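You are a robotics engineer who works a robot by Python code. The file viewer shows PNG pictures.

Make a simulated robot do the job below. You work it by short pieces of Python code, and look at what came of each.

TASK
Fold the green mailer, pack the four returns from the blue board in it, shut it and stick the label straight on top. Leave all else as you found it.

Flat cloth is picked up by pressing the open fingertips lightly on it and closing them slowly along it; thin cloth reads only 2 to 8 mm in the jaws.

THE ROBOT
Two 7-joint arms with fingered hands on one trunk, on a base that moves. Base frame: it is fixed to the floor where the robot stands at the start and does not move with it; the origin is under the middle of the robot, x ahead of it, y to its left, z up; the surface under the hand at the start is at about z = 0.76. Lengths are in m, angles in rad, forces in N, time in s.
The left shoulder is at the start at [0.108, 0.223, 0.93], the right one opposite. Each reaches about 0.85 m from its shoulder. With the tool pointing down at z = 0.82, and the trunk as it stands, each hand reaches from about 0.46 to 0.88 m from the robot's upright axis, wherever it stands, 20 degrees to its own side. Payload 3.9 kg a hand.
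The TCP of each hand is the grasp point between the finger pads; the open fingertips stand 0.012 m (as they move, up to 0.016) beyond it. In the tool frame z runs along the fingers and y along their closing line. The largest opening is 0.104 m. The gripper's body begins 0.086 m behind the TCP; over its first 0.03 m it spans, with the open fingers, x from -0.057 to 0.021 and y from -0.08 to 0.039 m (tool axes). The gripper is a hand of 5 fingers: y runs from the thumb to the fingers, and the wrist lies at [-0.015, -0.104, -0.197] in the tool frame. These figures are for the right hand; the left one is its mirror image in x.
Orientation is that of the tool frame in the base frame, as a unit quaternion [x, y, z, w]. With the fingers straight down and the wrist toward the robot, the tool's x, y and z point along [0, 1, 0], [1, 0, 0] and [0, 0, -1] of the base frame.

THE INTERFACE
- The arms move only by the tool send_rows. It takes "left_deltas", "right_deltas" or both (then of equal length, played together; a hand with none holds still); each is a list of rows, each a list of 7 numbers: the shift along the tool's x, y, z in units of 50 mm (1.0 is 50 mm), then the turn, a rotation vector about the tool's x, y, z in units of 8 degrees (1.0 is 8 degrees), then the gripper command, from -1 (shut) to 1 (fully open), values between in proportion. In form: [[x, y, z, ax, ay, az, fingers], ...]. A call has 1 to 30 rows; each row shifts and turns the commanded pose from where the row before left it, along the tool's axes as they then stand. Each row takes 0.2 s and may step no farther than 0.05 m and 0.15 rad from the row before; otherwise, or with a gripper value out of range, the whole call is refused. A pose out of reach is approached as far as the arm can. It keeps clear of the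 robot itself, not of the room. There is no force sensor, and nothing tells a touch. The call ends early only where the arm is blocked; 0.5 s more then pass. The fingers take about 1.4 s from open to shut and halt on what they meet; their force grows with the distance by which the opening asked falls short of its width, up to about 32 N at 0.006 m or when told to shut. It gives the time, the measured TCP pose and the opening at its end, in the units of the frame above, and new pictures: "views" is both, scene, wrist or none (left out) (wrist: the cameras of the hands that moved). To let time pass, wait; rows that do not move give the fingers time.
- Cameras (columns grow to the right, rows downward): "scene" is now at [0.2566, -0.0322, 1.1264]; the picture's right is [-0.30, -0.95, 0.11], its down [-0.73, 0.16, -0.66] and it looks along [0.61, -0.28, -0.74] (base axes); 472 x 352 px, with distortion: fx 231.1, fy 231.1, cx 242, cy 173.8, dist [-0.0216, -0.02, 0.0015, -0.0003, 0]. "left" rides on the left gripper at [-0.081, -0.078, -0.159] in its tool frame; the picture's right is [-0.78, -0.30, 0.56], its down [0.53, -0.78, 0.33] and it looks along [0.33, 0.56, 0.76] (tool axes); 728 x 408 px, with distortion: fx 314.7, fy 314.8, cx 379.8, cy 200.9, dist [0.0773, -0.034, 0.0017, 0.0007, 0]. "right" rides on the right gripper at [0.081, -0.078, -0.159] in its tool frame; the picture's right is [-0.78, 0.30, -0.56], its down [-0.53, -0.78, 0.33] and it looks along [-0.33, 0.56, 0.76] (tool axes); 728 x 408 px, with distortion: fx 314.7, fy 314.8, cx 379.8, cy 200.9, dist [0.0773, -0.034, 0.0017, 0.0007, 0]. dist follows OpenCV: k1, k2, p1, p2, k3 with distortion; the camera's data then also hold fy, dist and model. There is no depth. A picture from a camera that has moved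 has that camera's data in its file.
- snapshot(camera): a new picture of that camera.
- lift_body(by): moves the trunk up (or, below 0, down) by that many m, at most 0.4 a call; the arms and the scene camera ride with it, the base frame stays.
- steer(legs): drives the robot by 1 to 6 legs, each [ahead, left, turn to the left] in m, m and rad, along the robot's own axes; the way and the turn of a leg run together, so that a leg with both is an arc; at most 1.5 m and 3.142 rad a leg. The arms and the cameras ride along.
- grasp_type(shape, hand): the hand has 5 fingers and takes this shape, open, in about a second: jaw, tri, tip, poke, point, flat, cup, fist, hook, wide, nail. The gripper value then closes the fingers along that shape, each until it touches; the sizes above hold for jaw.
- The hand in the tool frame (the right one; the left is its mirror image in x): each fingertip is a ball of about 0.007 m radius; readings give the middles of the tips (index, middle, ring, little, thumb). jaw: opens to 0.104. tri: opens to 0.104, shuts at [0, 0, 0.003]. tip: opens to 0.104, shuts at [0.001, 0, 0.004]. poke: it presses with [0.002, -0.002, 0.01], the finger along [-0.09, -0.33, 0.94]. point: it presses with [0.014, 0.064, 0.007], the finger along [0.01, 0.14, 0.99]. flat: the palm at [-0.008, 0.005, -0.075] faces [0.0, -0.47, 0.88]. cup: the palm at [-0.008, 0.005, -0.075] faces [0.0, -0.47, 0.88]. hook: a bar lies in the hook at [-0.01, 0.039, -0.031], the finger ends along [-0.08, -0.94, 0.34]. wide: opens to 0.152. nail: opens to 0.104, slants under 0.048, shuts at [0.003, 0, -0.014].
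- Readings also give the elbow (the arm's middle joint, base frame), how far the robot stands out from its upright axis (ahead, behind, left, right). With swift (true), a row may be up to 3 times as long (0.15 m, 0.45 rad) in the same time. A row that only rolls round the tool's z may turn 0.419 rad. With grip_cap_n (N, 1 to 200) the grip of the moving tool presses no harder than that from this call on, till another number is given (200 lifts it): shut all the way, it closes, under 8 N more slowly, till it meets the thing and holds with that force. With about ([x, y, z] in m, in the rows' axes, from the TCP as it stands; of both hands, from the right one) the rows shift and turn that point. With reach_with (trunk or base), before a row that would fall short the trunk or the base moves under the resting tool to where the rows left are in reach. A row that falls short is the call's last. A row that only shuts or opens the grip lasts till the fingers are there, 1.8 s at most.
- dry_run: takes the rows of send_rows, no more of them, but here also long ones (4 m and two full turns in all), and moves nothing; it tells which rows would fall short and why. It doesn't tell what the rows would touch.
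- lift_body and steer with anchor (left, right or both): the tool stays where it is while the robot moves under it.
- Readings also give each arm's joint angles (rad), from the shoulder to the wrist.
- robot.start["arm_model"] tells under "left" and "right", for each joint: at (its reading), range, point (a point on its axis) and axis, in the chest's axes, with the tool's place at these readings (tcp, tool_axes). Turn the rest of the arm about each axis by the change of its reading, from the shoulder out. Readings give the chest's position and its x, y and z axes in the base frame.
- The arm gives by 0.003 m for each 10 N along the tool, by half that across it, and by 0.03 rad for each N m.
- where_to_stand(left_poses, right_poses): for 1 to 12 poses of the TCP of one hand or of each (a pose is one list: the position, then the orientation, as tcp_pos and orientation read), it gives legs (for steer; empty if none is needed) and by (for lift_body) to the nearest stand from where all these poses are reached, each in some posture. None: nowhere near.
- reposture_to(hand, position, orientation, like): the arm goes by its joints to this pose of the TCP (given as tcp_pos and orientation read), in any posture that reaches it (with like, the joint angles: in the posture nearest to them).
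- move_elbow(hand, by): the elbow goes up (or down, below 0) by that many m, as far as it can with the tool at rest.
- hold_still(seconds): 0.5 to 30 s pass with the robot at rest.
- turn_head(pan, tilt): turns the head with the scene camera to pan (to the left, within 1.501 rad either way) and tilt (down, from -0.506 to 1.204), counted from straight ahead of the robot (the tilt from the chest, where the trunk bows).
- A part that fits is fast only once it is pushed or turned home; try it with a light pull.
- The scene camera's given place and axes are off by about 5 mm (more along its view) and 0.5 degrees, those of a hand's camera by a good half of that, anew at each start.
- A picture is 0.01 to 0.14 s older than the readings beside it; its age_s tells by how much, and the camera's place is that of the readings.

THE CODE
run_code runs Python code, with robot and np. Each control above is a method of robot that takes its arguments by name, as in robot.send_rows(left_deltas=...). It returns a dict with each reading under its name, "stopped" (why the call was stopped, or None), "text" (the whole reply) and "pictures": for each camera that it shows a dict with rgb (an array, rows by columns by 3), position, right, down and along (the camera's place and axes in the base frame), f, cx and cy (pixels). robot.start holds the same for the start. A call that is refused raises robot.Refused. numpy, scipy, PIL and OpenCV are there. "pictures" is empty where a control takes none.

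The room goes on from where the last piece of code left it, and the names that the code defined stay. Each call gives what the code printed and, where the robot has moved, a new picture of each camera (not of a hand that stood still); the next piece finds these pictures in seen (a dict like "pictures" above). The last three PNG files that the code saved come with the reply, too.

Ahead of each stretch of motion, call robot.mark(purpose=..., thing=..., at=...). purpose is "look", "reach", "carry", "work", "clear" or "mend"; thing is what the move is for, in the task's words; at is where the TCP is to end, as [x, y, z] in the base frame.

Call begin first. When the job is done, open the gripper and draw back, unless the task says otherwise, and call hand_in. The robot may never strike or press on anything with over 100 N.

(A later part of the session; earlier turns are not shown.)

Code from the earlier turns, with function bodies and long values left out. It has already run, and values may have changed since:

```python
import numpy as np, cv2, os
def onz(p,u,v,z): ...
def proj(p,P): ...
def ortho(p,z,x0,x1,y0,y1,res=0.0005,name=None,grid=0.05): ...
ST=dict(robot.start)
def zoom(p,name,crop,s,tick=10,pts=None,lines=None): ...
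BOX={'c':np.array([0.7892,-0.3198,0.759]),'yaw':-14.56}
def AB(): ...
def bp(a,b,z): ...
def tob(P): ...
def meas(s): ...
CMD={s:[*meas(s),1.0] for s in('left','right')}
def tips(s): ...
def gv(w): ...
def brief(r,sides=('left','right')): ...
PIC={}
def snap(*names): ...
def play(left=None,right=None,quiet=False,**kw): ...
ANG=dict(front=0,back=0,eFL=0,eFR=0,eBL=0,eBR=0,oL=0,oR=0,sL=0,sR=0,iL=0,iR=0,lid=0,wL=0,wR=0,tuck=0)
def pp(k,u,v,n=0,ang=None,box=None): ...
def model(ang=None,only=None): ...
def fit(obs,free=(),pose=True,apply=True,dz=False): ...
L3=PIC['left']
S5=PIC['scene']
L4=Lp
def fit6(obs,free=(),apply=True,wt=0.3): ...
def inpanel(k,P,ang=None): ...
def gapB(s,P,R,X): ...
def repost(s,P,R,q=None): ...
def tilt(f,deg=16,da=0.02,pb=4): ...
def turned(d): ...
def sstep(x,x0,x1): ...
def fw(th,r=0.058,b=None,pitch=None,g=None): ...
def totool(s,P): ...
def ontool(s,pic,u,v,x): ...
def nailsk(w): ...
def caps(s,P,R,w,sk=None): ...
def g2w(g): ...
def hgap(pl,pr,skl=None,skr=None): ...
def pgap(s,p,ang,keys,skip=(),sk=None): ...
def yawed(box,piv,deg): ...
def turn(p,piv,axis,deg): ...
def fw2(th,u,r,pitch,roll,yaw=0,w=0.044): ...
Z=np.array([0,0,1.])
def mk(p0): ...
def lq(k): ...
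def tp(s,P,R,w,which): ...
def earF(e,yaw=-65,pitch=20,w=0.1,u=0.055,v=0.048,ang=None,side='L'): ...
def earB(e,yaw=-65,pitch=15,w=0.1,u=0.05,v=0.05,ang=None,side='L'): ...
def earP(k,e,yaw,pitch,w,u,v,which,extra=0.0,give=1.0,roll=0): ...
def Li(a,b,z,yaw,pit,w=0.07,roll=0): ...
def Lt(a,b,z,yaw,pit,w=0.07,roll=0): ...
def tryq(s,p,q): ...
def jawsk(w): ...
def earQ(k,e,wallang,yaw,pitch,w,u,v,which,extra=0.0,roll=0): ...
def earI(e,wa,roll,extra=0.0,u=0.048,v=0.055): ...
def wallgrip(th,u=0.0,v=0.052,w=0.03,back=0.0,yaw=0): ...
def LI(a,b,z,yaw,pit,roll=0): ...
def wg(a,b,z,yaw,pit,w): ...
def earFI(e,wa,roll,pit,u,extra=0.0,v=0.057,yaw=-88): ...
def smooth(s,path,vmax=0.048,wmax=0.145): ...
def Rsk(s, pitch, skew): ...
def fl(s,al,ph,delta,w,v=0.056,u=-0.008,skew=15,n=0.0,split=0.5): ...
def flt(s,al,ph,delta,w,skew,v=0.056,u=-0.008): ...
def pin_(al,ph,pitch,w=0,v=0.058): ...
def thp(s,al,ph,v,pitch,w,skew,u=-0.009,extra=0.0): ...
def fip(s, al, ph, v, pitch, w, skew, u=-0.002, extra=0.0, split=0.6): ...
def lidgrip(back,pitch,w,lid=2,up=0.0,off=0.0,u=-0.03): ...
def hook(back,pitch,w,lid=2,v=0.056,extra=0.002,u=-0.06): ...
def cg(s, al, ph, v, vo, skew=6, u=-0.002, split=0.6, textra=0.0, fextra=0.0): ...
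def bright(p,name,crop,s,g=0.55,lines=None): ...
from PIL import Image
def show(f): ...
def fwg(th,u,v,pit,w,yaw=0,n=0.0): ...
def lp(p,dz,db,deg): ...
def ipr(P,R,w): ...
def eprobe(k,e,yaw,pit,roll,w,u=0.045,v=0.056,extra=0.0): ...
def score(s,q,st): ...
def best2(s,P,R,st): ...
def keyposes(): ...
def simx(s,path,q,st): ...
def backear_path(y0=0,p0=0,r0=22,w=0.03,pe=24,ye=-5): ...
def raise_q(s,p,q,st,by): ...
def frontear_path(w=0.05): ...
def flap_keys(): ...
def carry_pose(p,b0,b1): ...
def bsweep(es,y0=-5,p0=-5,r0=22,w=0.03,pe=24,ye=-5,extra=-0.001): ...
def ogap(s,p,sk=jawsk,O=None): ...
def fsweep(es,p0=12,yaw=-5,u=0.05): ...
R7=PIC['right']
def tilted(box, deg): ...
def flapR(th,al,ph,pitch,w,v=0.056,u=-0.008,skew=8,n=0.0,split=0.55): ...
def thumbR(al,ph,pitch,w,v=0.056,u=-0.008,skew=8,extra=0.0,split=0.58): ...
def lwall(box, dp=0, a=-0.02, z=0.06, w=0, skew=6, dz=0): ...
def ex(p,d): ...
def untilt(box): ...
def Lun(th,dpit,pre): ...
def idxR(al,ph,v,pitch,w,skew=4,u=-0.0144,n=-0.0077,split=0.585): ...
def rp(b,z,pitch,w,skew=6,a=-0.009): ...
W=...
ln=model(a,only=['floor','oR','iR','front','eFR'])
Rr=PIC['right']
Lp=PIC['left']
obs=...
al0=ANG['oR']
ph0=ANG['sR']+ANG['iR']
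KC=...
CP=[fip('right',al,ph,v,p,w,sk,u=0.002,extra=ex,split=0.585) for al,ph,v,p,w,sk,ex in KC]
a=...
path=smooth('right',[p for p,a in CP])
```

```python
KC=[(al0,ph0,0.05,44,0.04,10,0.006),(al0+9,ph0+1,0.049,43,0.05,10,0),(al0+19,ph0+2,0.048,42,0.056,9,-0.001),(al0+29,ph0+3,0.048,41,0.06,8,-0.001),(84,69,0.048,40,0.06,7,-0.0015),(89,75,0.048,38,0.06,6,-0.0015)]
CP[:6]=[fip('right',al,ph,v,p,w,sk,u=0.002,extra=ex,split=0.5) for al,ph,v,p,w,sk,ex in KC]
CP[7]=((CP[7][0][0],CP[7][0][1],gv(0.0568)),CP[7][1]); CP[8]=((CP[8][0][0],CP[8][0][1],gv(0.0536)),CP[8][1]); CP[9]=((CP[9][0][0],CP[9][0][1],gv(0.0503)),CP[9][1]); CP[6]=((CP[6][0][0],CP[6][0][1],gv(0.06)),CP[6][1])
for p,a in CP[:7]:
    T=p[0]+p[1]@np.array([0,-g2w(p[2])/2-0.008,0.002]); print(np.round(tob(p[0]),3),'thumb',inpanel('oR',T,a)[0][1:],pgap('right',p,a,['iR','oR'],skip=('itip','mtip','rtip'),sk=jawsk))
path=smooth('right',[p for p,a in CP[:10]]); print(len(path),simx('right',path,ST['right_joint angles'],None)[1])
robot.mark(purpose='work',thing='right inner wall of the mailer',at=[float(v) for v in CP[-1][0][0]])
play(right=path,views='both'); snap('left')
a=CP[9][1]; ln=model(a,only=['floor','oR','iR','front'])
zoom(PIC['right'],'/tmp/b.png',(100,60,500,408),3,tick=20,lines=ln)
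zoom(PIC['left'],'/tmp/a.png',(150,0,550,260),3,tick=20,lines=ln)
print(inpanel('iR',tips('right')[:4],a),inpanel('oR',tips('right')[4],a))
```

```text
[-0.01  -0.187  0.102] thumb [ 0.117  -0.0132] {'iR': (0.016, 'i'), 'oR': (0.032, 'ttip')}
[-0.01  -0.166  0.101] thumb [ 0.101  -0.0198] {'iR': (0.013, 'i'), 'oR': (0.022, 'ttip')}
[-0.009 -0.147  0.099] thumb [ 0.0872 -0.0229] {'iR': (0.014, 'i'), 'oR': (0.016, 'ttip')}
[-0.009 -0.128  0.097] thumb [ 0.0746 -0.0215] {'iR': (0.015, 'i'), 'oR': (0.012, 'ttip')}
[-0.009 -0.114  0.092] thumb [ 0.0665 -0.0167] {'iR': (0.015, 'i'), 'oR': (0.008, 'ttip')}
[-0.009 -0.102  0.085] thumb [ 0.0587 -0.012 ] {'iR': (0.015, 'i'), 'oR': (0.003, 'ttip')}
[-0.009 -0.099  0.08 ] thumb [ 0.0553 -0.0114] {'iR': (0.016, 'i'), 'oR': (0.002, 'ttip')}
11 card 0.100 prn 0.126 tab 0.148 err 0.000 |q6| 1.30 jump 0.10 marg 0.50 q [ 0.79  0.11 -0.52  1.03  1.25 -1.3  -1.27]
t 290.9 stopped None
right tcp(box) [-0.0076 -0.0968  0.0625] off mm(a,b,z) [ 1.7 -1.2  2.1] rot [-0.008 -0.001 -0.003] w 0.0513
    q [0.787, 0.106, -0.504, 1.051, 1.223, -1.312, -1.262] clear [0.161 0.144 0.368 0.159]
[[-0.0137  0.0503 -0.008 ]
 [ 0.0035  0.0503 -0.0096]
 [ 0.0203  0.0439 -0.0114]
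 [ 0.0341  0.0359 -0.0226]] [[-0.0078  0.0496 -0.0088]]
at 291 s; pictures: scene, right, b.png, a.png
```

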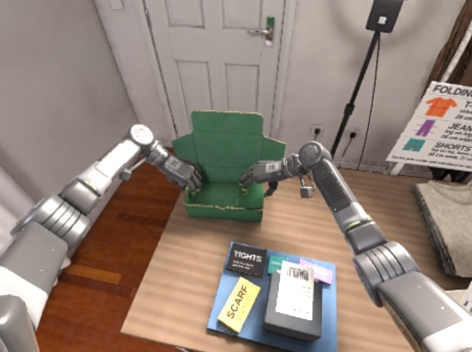

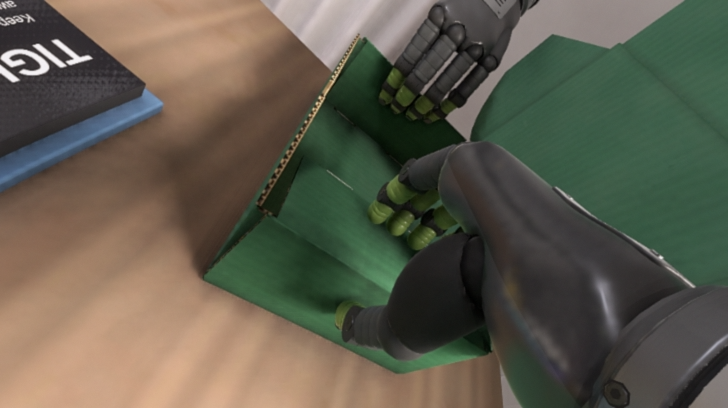

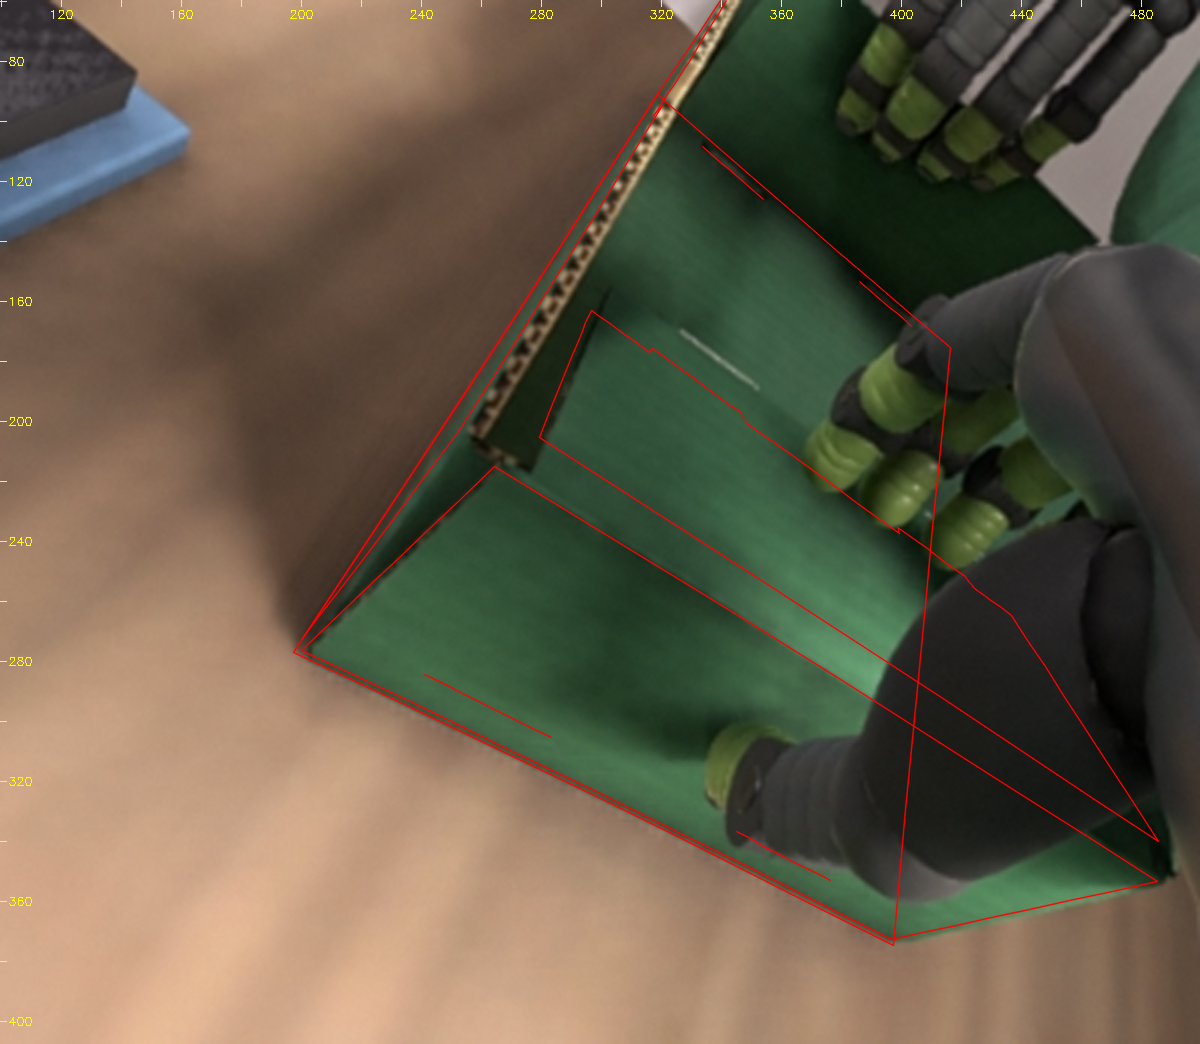

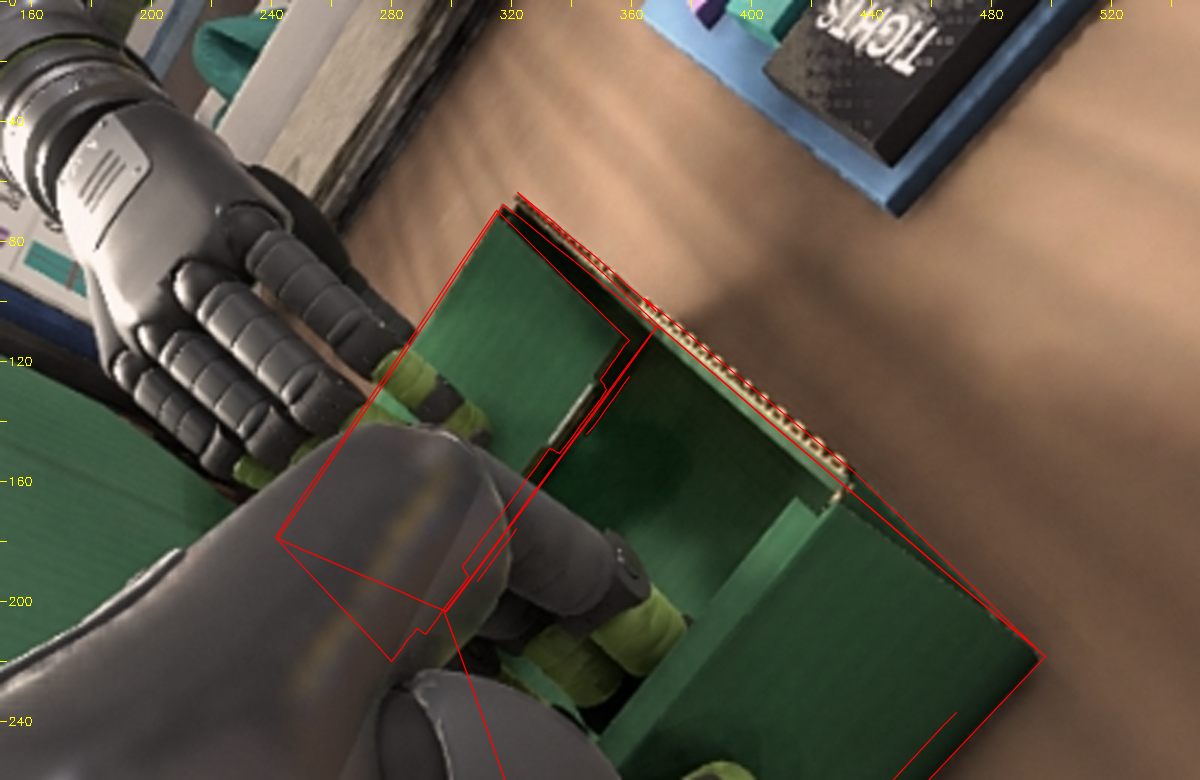

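```python
W=[p for p,a in CP[10:]]
p,a,pit,w=cg('right',90,159,0.0545,0.034,skew=4,u=0.002,split=0.57,textra=-0.001,fextra=-0.0015); W.append(p); print(pit,w,tob(p[0]))
a_=tob(p[0])[0]; z_=tob(p[0])[2]
W+=[rp(-0.1085,z_+0.0005,1,0.019,4,a_),rp(-0.1115,z_+0.0015,5,0.010,4,a_),(*rp(-0.1135,z_+0.002,9,0,4,a_)[:2],-1.0),(*rp(-0.114,z_+0.002,11,0,4,a_)[:2],-1.0),(*rp(-0.114,z_+0.002,11,0,4,a_)[:2],-1.0)]
path=smooth('right',W); print(len(path),simx('right',path,ST['right_joint angles'],None)[1])
play(right=path,views='both'); snap('left')
print(np.round(tob(tips('right')),4))
bright(PIC['left'],'/tmp/a.png',(240,40,420,200),6,0.6)
zoom(PIC['right'],'/tmp/b.png',(100,60,500,408),3,tick=20)
```

```text
-2.7 0.0271 [-0.0093 -0.1053  0.0362]
9 card 0.156 prn 0.143 tab 0.136 err 0.000 |q6| 1.30 jump 0.06 marg 0.48 q [ 0.78  0.12 -0.52  1.    1.21 -1.3  -1.3 ]
t 293.2 stopped None
right tcp(box) [-0.0088 -0.1145  0.0378] off mm(a,b,z) [ 0.4 -0.5 -0.4] rot [ 0.003 -0.002  0.001] w 0.0245
    q [0.777, 0.124, -0.52, 1.018, 1.206, -1.306, -1.297] clear [0.155 0.142 0.36  0.138]
[[-0.0148 -0.0961  0.0378]
 [ 0.002  -0.0956  0.0382]
 [ 0.0189 -0.0971  0.0439]
 [ 0.0332 -0.0995  0.0568]
 [-0.0077 -0.1283  0.0338]]
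at 293 s; pictures: scene, right, a.png, b.png
```

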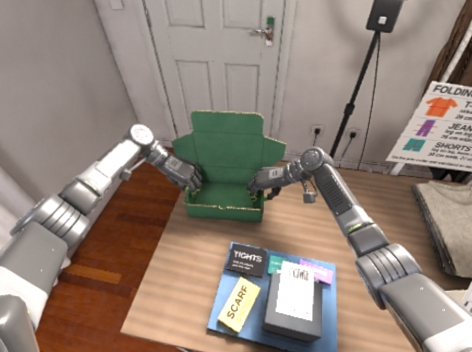

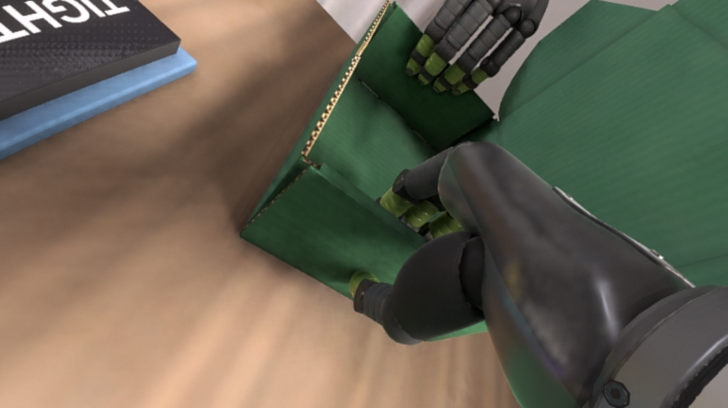

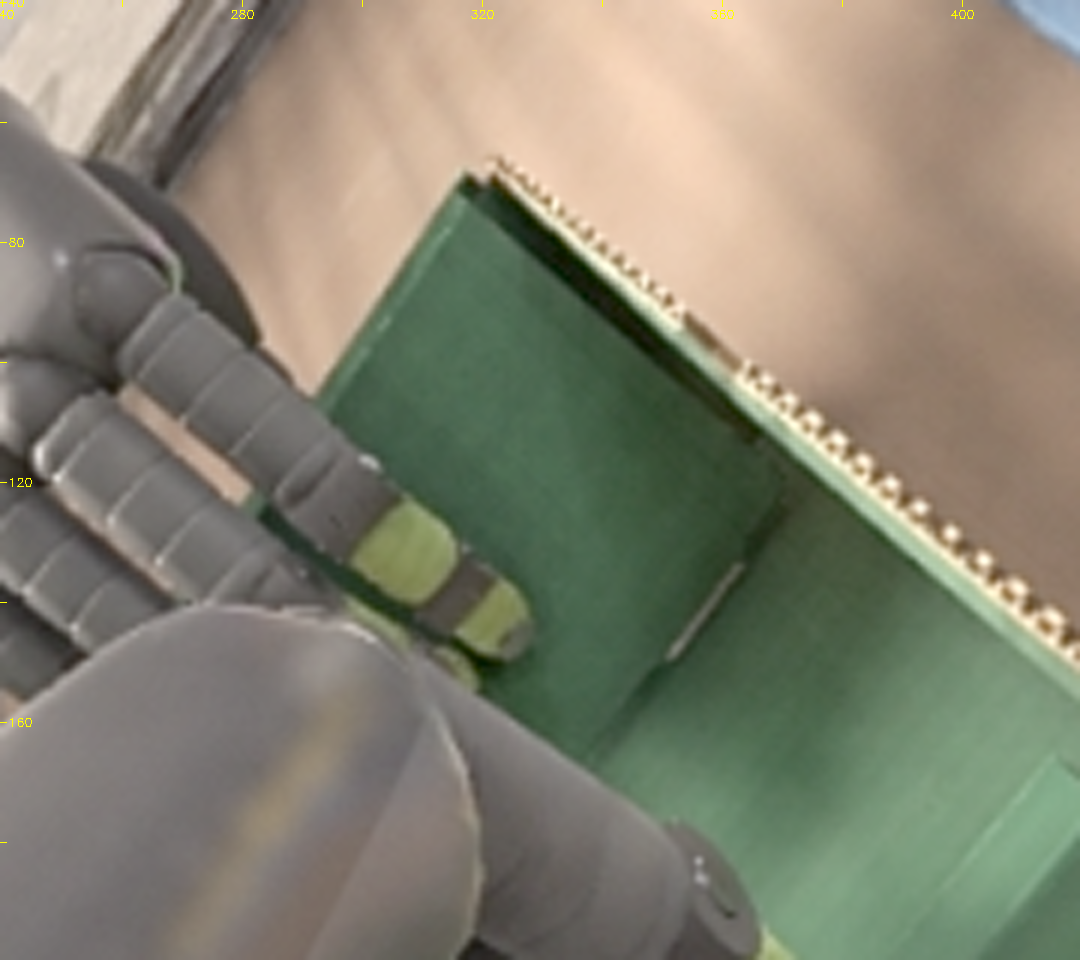

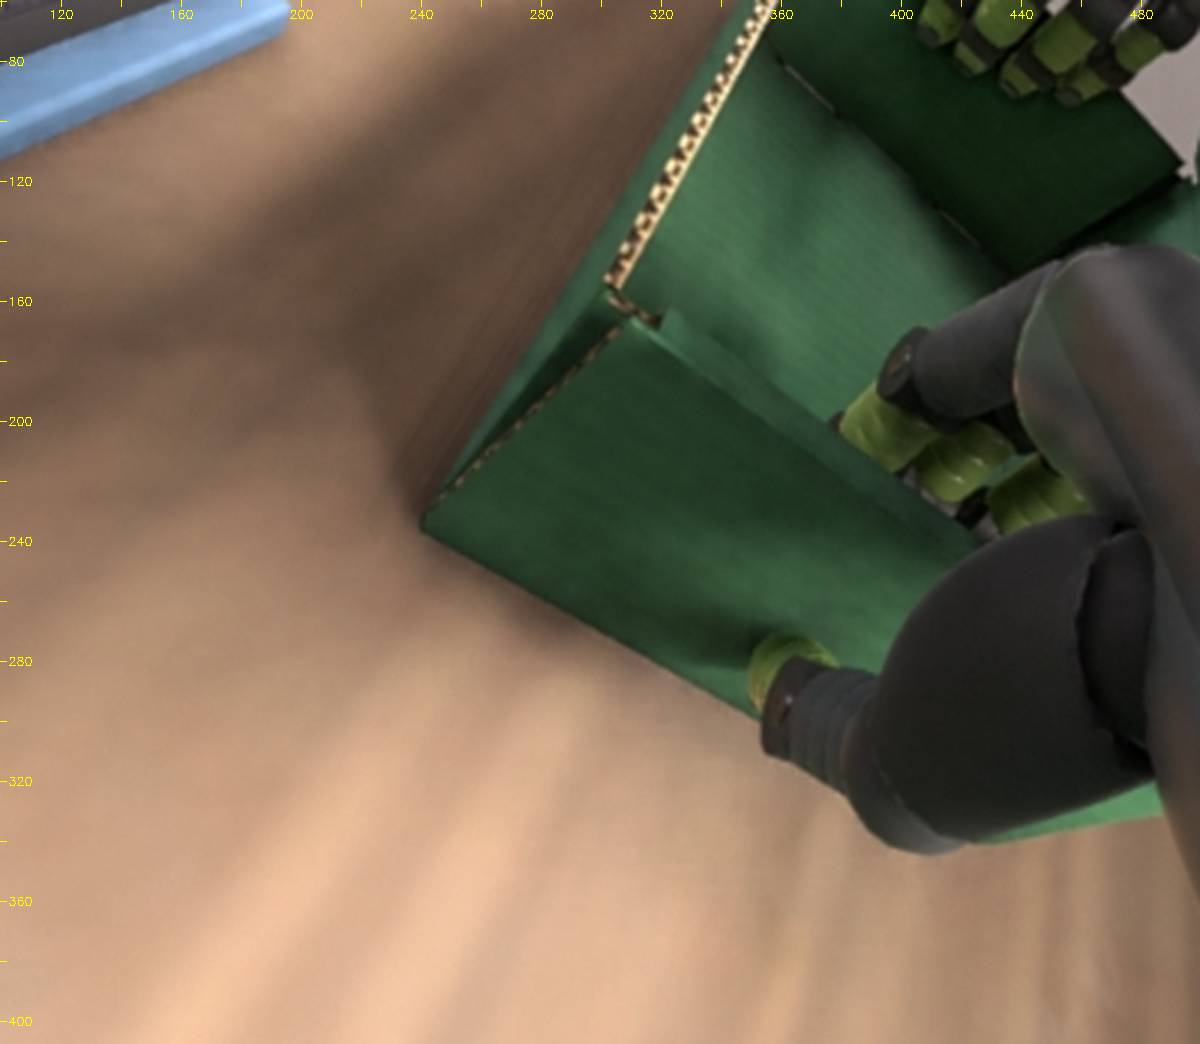

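```python
W=[(*rp(b,z,p,0,4,a_)[:2],-1.0) for b,z,p in ((-0.1155,0.0385,14),(-0.117,0.039,18),(-0.1175,0.039,22),(-0.1175,0.039,22),(-0.1175,0.039,22))]
print(simx('right',W,ST['right_joint angles'],None)[1])
play(right=W,grip_cap_n=200,views='both'); snap('left')
print(np.round(tob(tips('right')),4)); brief({'clock':0},('left',))
bright(PIC['left'],'/tmp/a.png',(240,40,420,200),6,0.6)
```

```text
card 0.152 prn 0.135 tab 0.125 err 0.000 |q6| 1.30 jump 0.06 marg 0.53 q [ 0.74  0.13 -0.41  0.94  1.37 -1.31 -1.47]
t 294.8 stopped None
right tcp(box) [-0.0088 -0.1171  0.0362] off mm(a,b,z) [ 0.4  0.4 -2.8] rot [-0.009  0.002  0.001] w 0.0186
    q [0.737, 0.127, -0.417, 0.953, 1.354, -1.304, -1.457] clear [0.151 0.134 0.333 0.126]
[[-0.0161 -0.1021  0.0383]
 [ 0.0018 -0.1018  0.039 ]
 [ 0.0191 -0.1024  0.0439]
 [ 0.032  -0.1057  0.0574]
 [-0.0082 -0.1264  0.0319]]
t 0 stopped None
left tcp(box) [-0.0162  0.1137  0.0575] off mm(a,b,z) [ 2.7 -1.   7.7] rot [-0.001 -0.005  0.004] w 0.009
    q [0.983, 0.538, -0.859, 0.866, -1.388, 1.508, 1.344] clear [0.704 0.395 0.746 0.16 ]
at 295 s; pictures: scene, right, a.png
```

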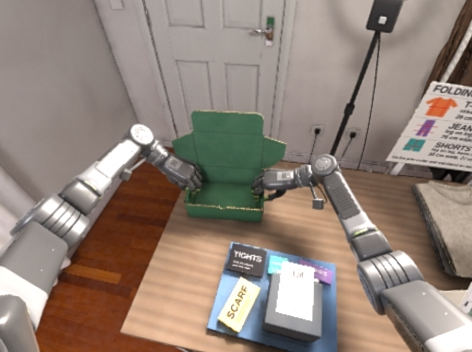

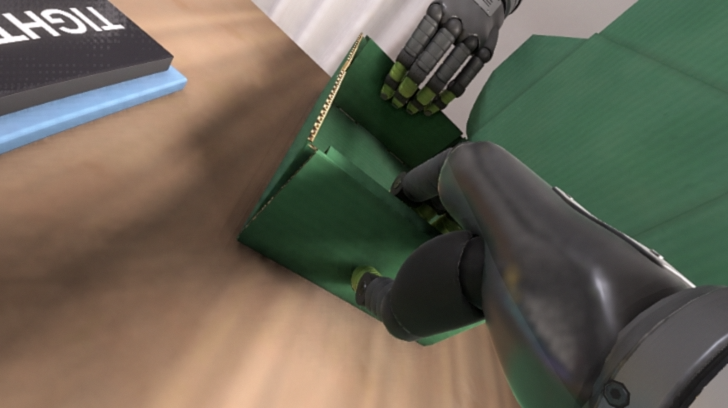

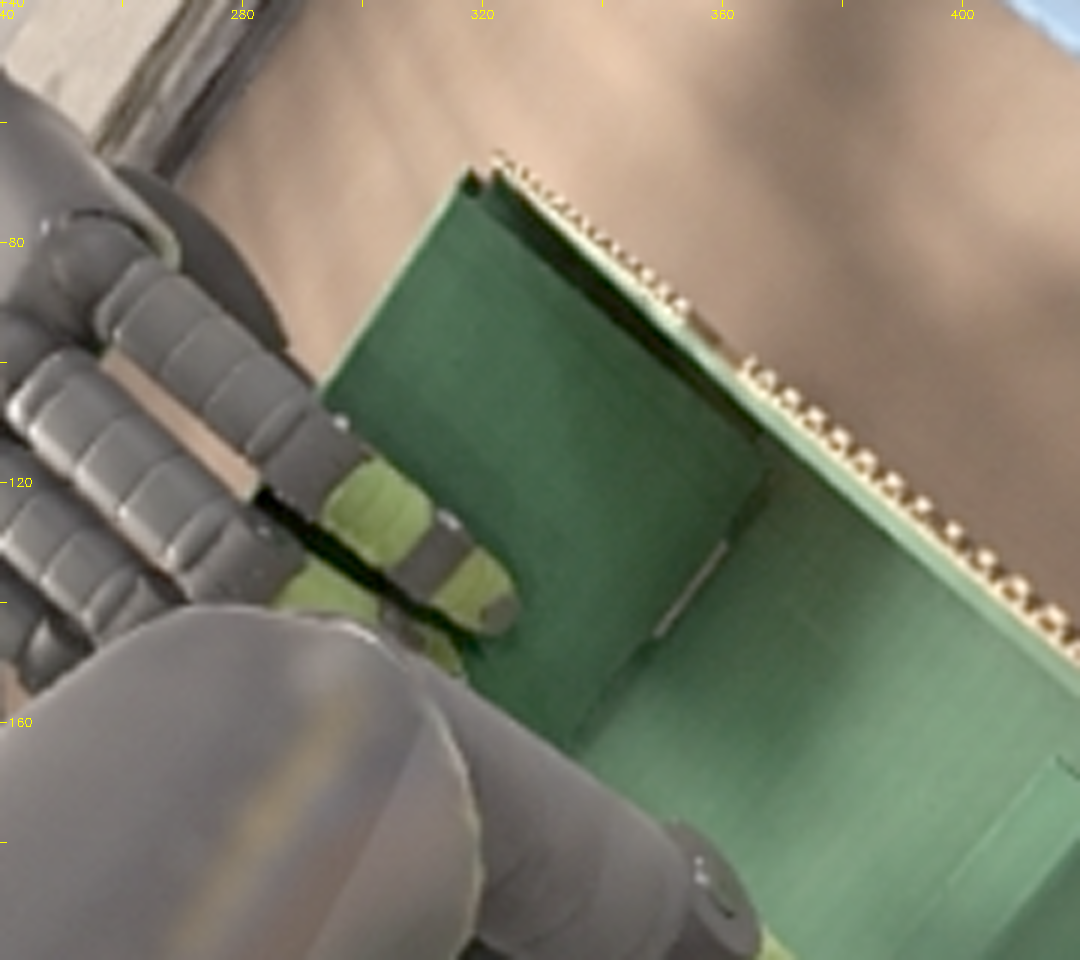

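```python
Lp=PIC['left']; Rr=PIC['right']
obs=[(Rr,'floor',-0.119,-0.0784,238,239),(Rr,'front',-0.116,0.0768,310,146),(Rr,'front',0.116,0.0768,362,34),(Rr,'floor',-0.119,0.0784,426,344),(Rr,'oR',-0.0774,0.0776,318,150),
  (Lp,'floor',0.119,-0.0784,496,218),(Lp,'front',-0.116,0.0768,323,66),(Lp,'front',0.116,0.0768,434,156),(Lp,'oR',-0.0774,0.0776,318,68),(Lp,'iR',-0.0535,0.081,360.5,130),(Lp,'iR',-0.027,0.081,349,146)]
ANG.update(oR=90,sR=90,iR=80); old=dict(BOX)
fit6(obs,['front','oR','iR'],apply=False)
for px in [(360.5,130),(349,146)]: print(np.round(tob(onz(Lp,*px,0.765)),4))
print(proj(Lp,np.array([bp(-0.0535,-0.1115,0.004),bp(-0.027,-0.1115,0.004)])))
print(ST['right_fingertips'])
```

```text
{'c': array([0.8528, 0.022 , 0.7622]), 'yaw': np.float64(-15.147), 'rx': np.float64(0.6749), 'ry': np.float64(-0.5519)} [0.796 0.306] {'front': 87.3, 'oR': 91.2, 'iR': 89.5} res [-1.5  0.4 -0.5 -0.7  1.6 -2.2  2.5  2.2  1.   0.8  3.7  0.3 -0.6 -0.3 -0.8  0.7  1.1  0.8  0.9 -0.8 -0.4  0.2]
[-0.0516 -0.1013  0.004 ]
[-0.0278 -0.1005  0.004 ]
[[358.546  125.7516]
 [345.8226 142.9966]]
[[0.0075, 0.0148, 0.003], [-0.0104, 0.0153, 0.0038], [-0.028, 0.0165, 0.0002], [-0.0419, 0.0183, -0.0126], [-0.0006, -0.0102, 0.0006]]
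at 295 s; pictures: none, as the robot has not moved
```

```python
W=[(*rp(b,z,p,0,4,a_)[:2],-1.0) for b,z,p in ((-0.1185,0.039,25),(-0.1198,0.039,28),(-0.1205,0.039,30),(-0.1205,0.039,30),(-0.1205,0.039,30))]
print(simx('right',W,ST['right_joint angles'],None)[1],pgap('right',W[-1],ANG,['oR','wR'],skip=('ttip',),sk=jawsk))
play(right=W,views='both'); snap('left')
print(np.round(tob(tips('right')),4)); brief({'clock':0},('left',))
bright(PIC['left'],'/tmp/a.png',(240,40,420,200),6,0.6)
```

```text
card 0.152 prn 0.130 tab 0.114 err 0.000 |q6| 1.31 jump 0.06 marg 0.52 q [ 0.73  0.12 -0.33  0.85  1.48 -1.33 -1.6 ] {'oR': (-0.008, 'l'), 'wR': (0.046, 'l')}
t 296.8 stopped None
right tcp(box) [-0.0089 -0.1179  0.037 ] off mm(a,b,z) [ 0.4  2.6 -2. ] rot [-0.043  0.013  0.013] w 0.0115
    q [0.733, 0.117, -0.36, 0.876, 1.443, -1.332, -1.571] clear [0.153 0.131 0.319 0.117]
[[-0.015  -0.1079  0.0395]
 [ 0.0018 -0.1068  0.0407]
 [ 0.0178 -0.1076  0.044 ]
 [ 0.0324 -0.1073  0.0603]
 [-0.0081 -0.1254  0.031 ]]
t 0 stopped None
left tcp(box) [-0.0164  0.1154  0.0583] off mm(a,b,z) [2.5 0.7 8.5] rot [-0.001 -0.005  0.004] w 0.0085
    q [0.984, 0.538, -0.859, 0.864, -1.388, 1.508, 1.342] clear [0.704 0.396 0.747 0.16 ]
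at 297 s; pictures: scene, right, a.png
```

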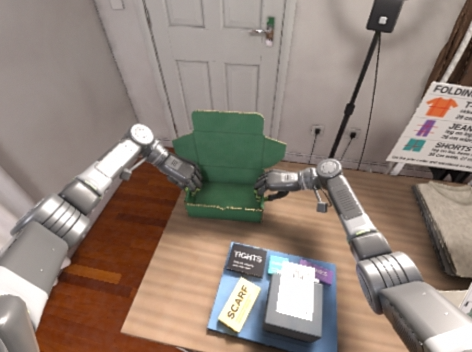

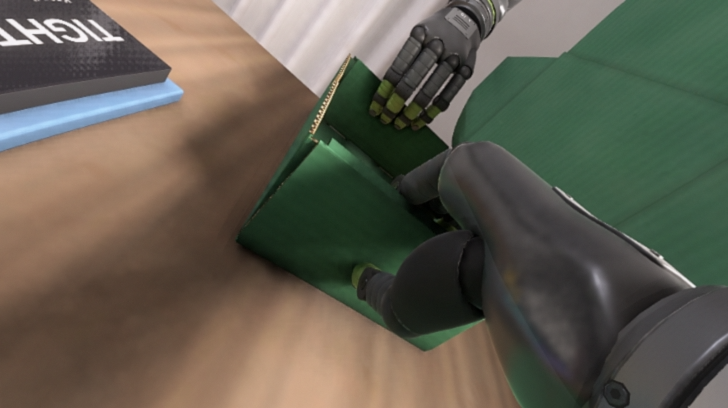

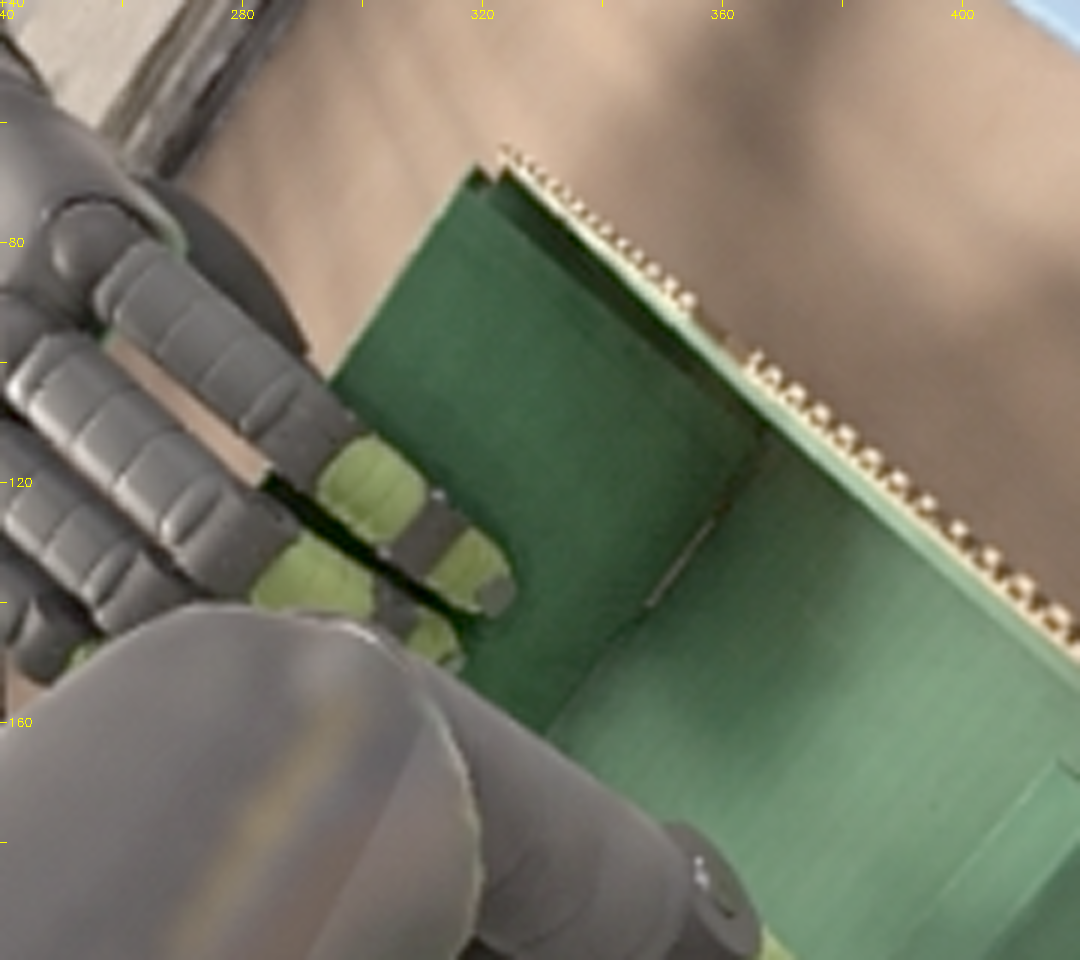

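```python
W=[(*rp(b,z,p,0,4,a_)[:2],-1.0) for b,z,p in ((-0.119,0.035,24),(-0.118,0.032,17),(-0.1172,0.030,10),(-0.117,0.029,6),(-0.117,0.029,6))]
r=play(right=W,views='both'); snap('left')
print(np.round(tob(tips('right')),4))
bright(PIC['left'],'/tmp/a.png',(240,40,420,200),6,0.6)
```

```text
t 297.9 stopped None
right tcp(box) [-0.0087 -0.1183  0.0363] off mm(a,b,z) [ 0.5 -1.3  7.3] rot [ 0.009 -0.006  0.003] w 0.0112
    q [0.806, 0.133, -0.59, 1.023, 1.171, -1.3, -1.243] clear [0.153 0.148 0.37  0.139]
[[-0.0156 -0.1093  0.0344]
 [ 0.0021 -0.108   0.0359]
 [ 0.0184 -0.1076  0.041 ]
 [ 0.0309 -0.1075  0.0526]
 [-0.0091 -0.1276  0.0344]]
at 298 s; pictures: scene, right, a.png
```

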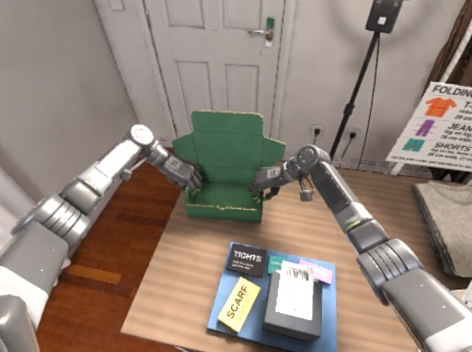

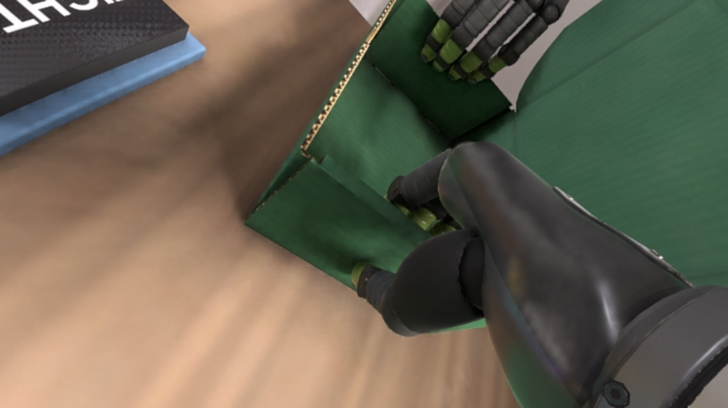

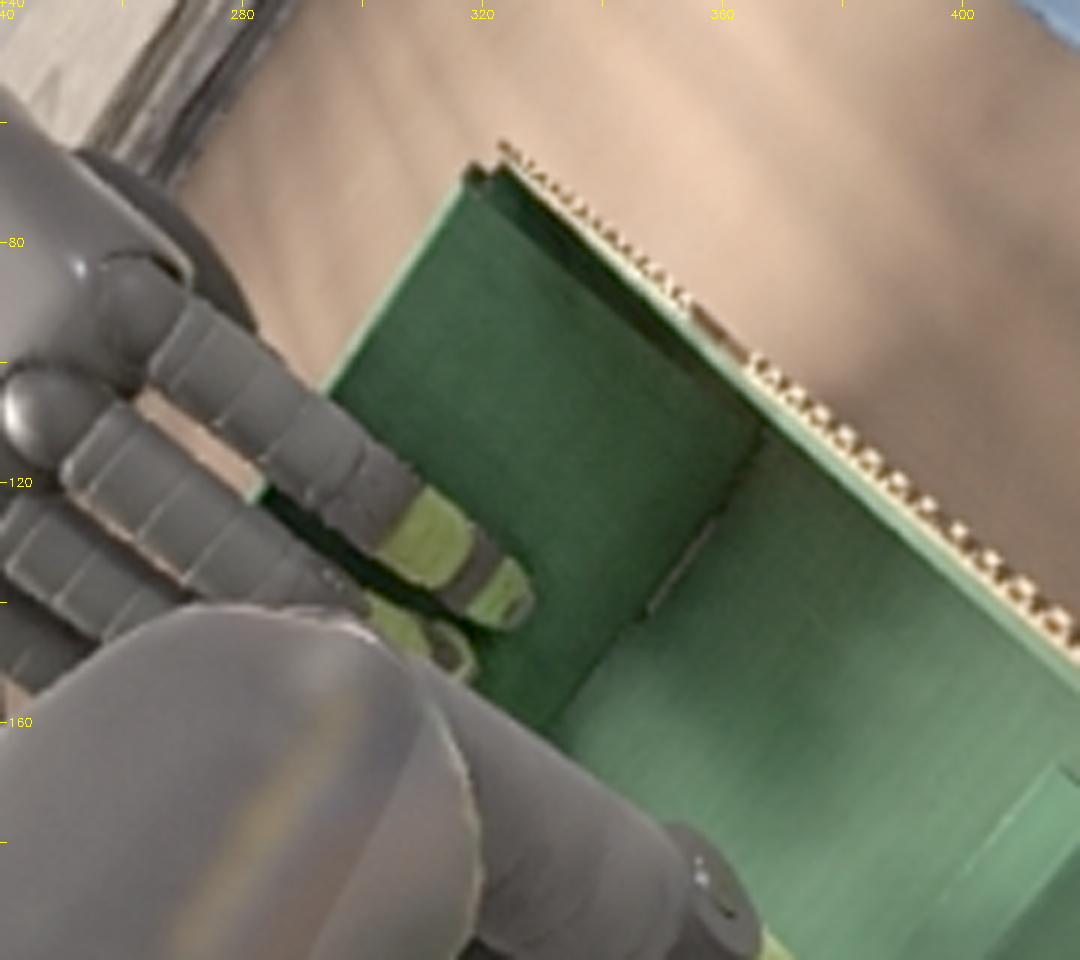

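```python
p=CMD['right']; pm=meas('right')[0]
W=[(pm+0.0005*Z,p[1],gv(0.02)),(pm+0.003*Z,p[1],gv(0.034)),(pm+0.012*Z,p[1],gv(0.045)),(pm+0.04*Z,p[1],gv(0.05)),(pm+0.075*Z,p[1],gv(0.05))]
robot.mark(purpose='clear',thing='right inner wall of the mailer',at=[float(v) for v in W[-1][0]])
r=play(right=W,views='both'); snap('left')
bright(PIC['left'],'/tmp/a.png',(240,40,420,200),6,0.6)
bright(PIC['right'],'/tmp/b.png',(200,40,560,340),3,0.6)
```

```text
t 299.4 stopped None
right tcp(box) [-0.0112 -0.1173  0.1098] off mm(a,b,z) [-2.4  1.  -1.5] rot [ 0.004  0.003 -0.005] w 0.0483
    q [0.864, 0.168, -0.572, 1.19, 1.175, -1.424, -1.07] clear [0.144 0.176 0.369 0.212]
at 299 s; pictures: scene, right, a.png, b.png
```

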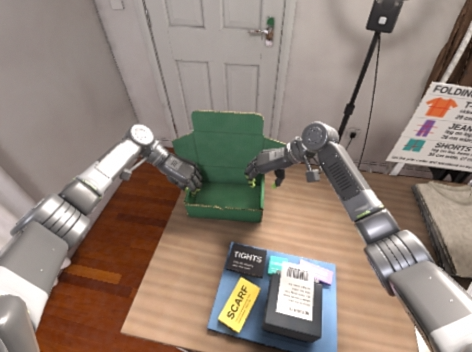

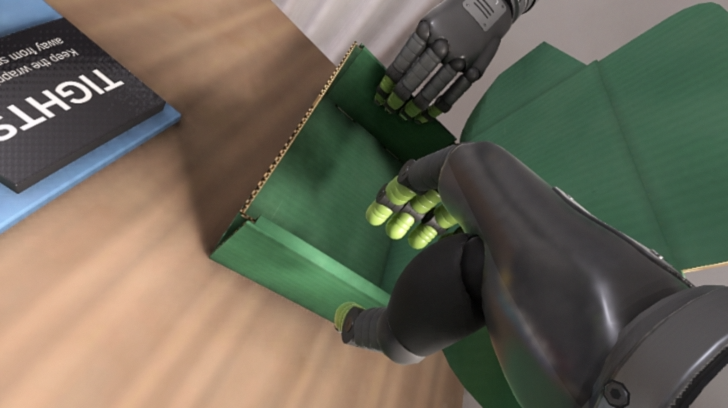

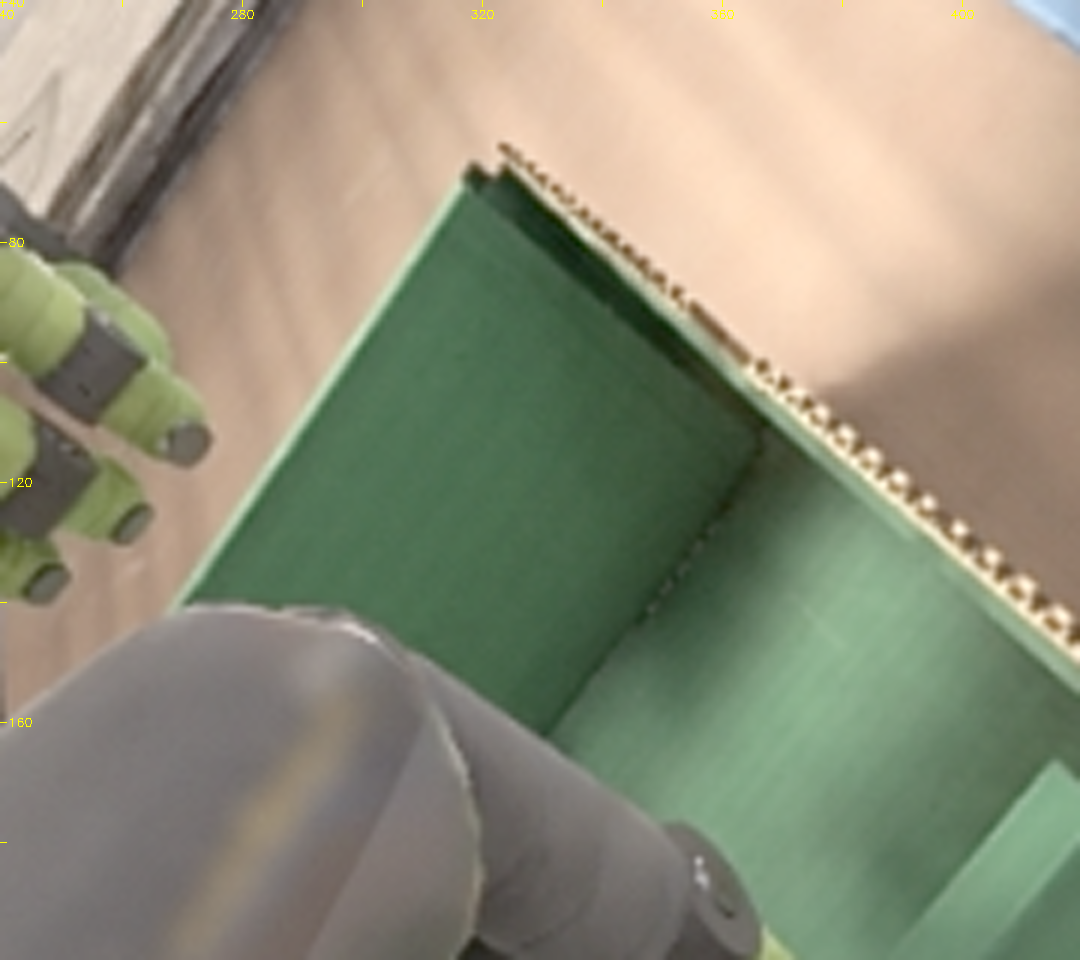

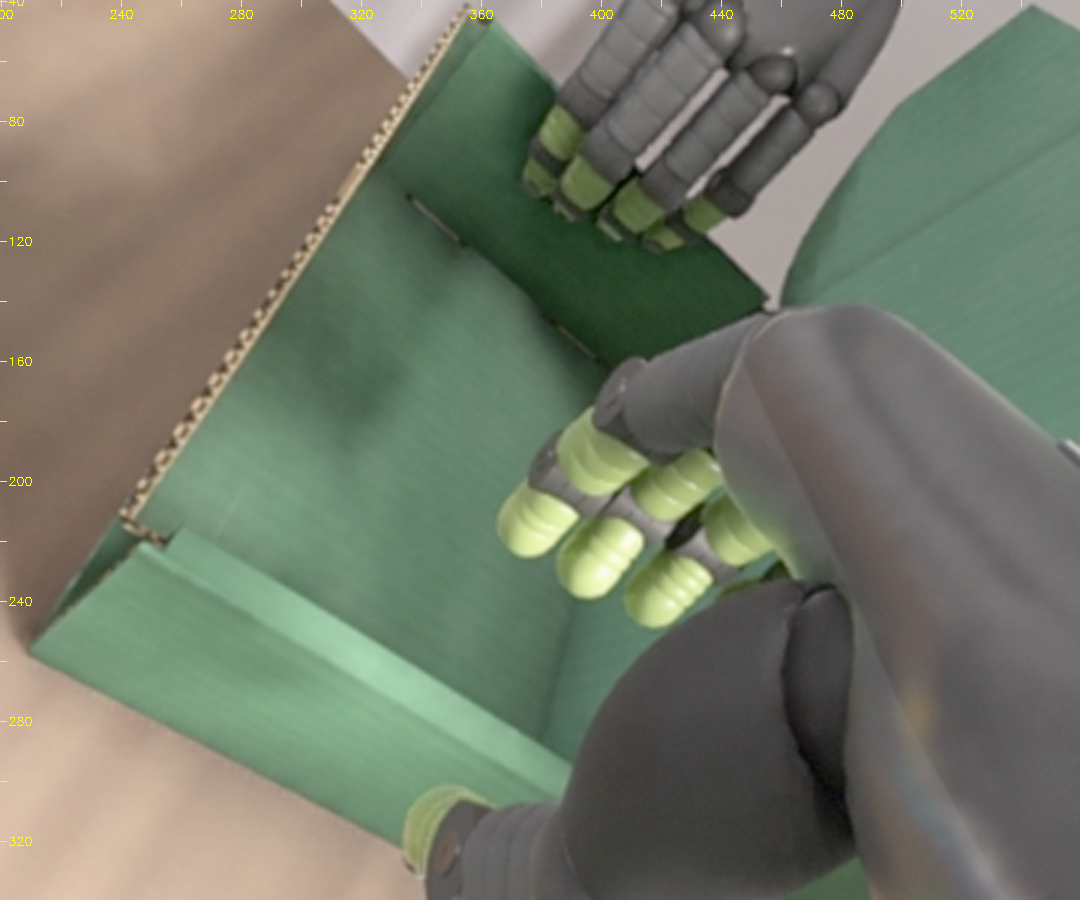

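```python
ANG.update(oR=90,sR=90,iR=90,eFR=90,eBR=90)
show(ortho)
S8=PIC['scene']; R8=PIC['right']; L8=PIC['left']
zoom(S8,'/tmp/c.png',(195,225,355,352),8,tick=10)
for nm in ('L3','S5','L4','L5','L6'):
    p=globals()[nm]; print(nm,type(p),np.round(p['position'],3) if isinstance(p,dict) else None)
```

```text
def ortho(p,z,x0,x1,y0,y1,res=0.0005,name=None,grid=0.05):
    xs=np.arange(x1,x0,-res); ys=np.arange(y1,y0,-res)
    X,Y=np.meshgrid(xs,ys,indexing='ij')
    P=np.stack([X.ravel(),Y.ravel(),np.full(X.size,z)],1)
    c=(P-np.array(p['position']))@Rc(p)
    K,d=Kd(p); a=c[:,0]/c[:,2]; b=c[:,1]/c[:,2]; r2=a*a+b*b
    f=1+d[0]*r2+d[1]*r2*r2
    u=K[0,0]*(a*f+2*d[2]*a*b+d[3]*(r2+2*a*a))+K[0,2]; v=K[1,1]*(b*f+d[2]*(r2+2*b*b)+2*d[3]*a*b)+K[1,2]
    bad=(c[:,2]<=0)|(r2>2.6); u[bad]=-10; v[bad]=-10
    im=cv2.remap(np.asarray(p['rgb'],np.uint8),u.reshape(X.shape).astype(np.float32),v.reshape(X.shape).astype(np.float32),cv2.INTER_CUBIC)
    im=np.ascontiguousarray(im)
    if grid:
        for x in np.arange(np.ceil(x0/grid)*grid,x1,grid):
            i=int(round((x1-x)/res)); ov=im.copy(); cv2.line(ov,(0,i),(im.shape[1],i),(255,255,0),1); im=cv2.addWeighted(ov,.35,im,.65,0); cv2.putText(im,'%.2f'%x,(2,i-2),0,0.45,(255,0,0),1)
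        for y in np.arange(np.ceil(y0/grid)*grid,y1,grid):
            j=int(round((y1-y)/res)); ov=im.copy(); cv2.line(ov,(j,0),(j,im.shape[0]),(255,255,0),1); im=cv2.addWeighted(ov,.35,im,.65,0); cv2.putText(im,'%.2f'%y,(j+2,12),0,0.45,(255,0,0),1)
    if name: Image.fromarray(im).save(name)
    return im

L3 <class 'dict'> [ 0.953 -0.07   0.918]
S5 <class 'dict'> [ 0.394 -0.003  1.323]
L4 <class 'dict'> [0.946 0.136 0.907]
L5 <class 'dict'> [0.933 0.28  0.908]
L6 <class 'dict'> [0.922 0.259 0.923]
at 299 s; pictures: c.png
```

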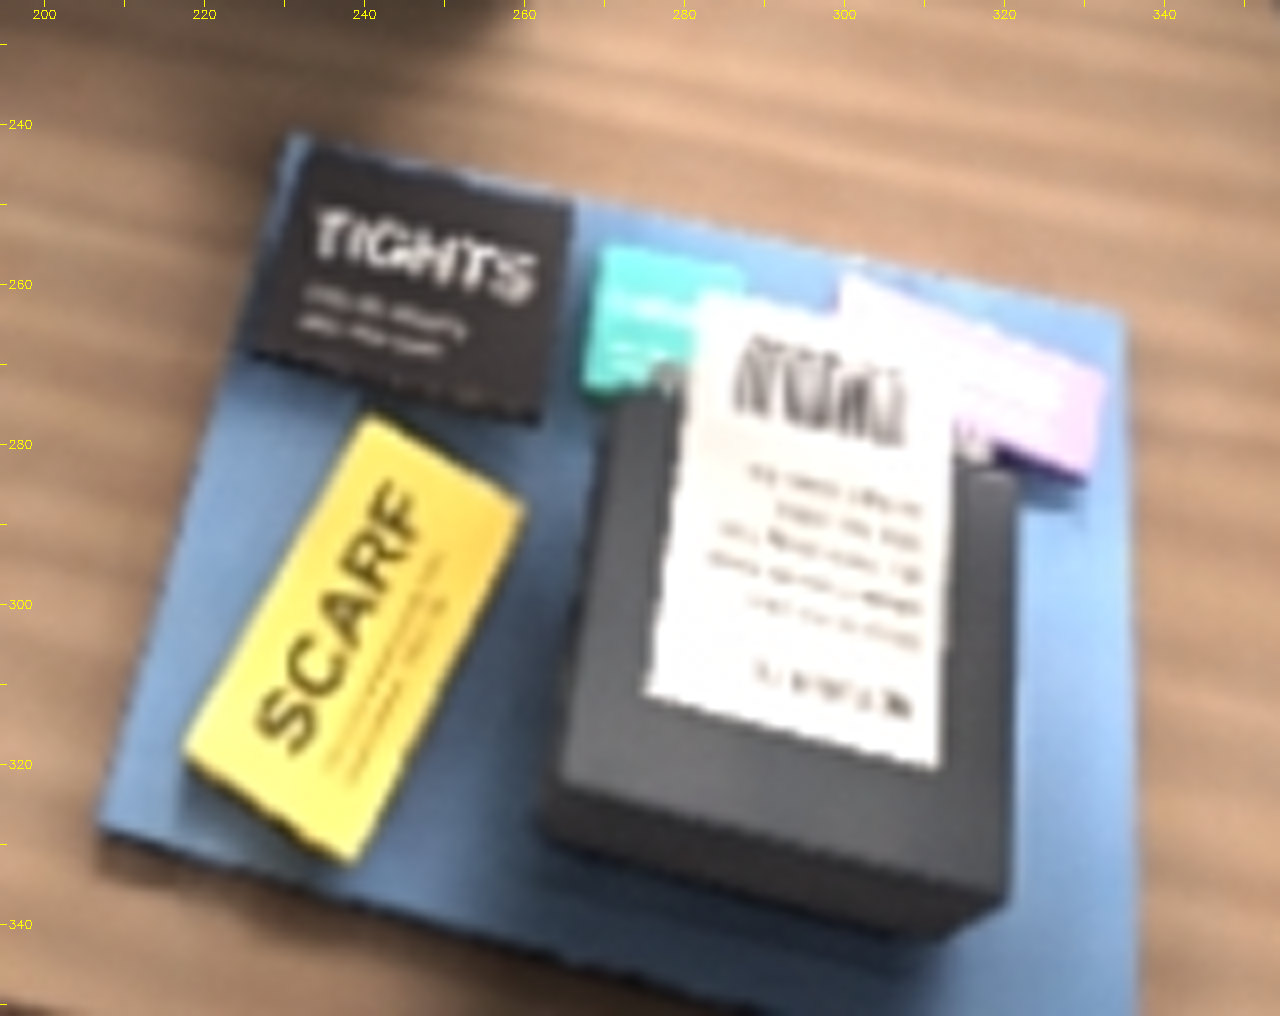

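```python
ims=[]
for nm,p in (('L3',L3),('L4',L4),('R7',R7),('R8',R8)):
    im=ortho(p,0.783,0.42,0.70,-0.28,0.10,res=0.0005); cv2.putText(im,nm,(10,40),0,1,(255,0,0),2); ims.append(im)
Image.fromarray(np.vstack([np.hstack(ims[:2]),np.hstack(ims[2:])])).save('/tmp/a.png')
ims=[ortho(p,0.783,0.42,0.70,-0.28,0.10,res=0.0005) for p in (S8,S5)]
Image.fromarray(np.hstack(ims)).save('/tmp/b.png')
```

```text
at 299 s; pictures: a.png, b.png
```

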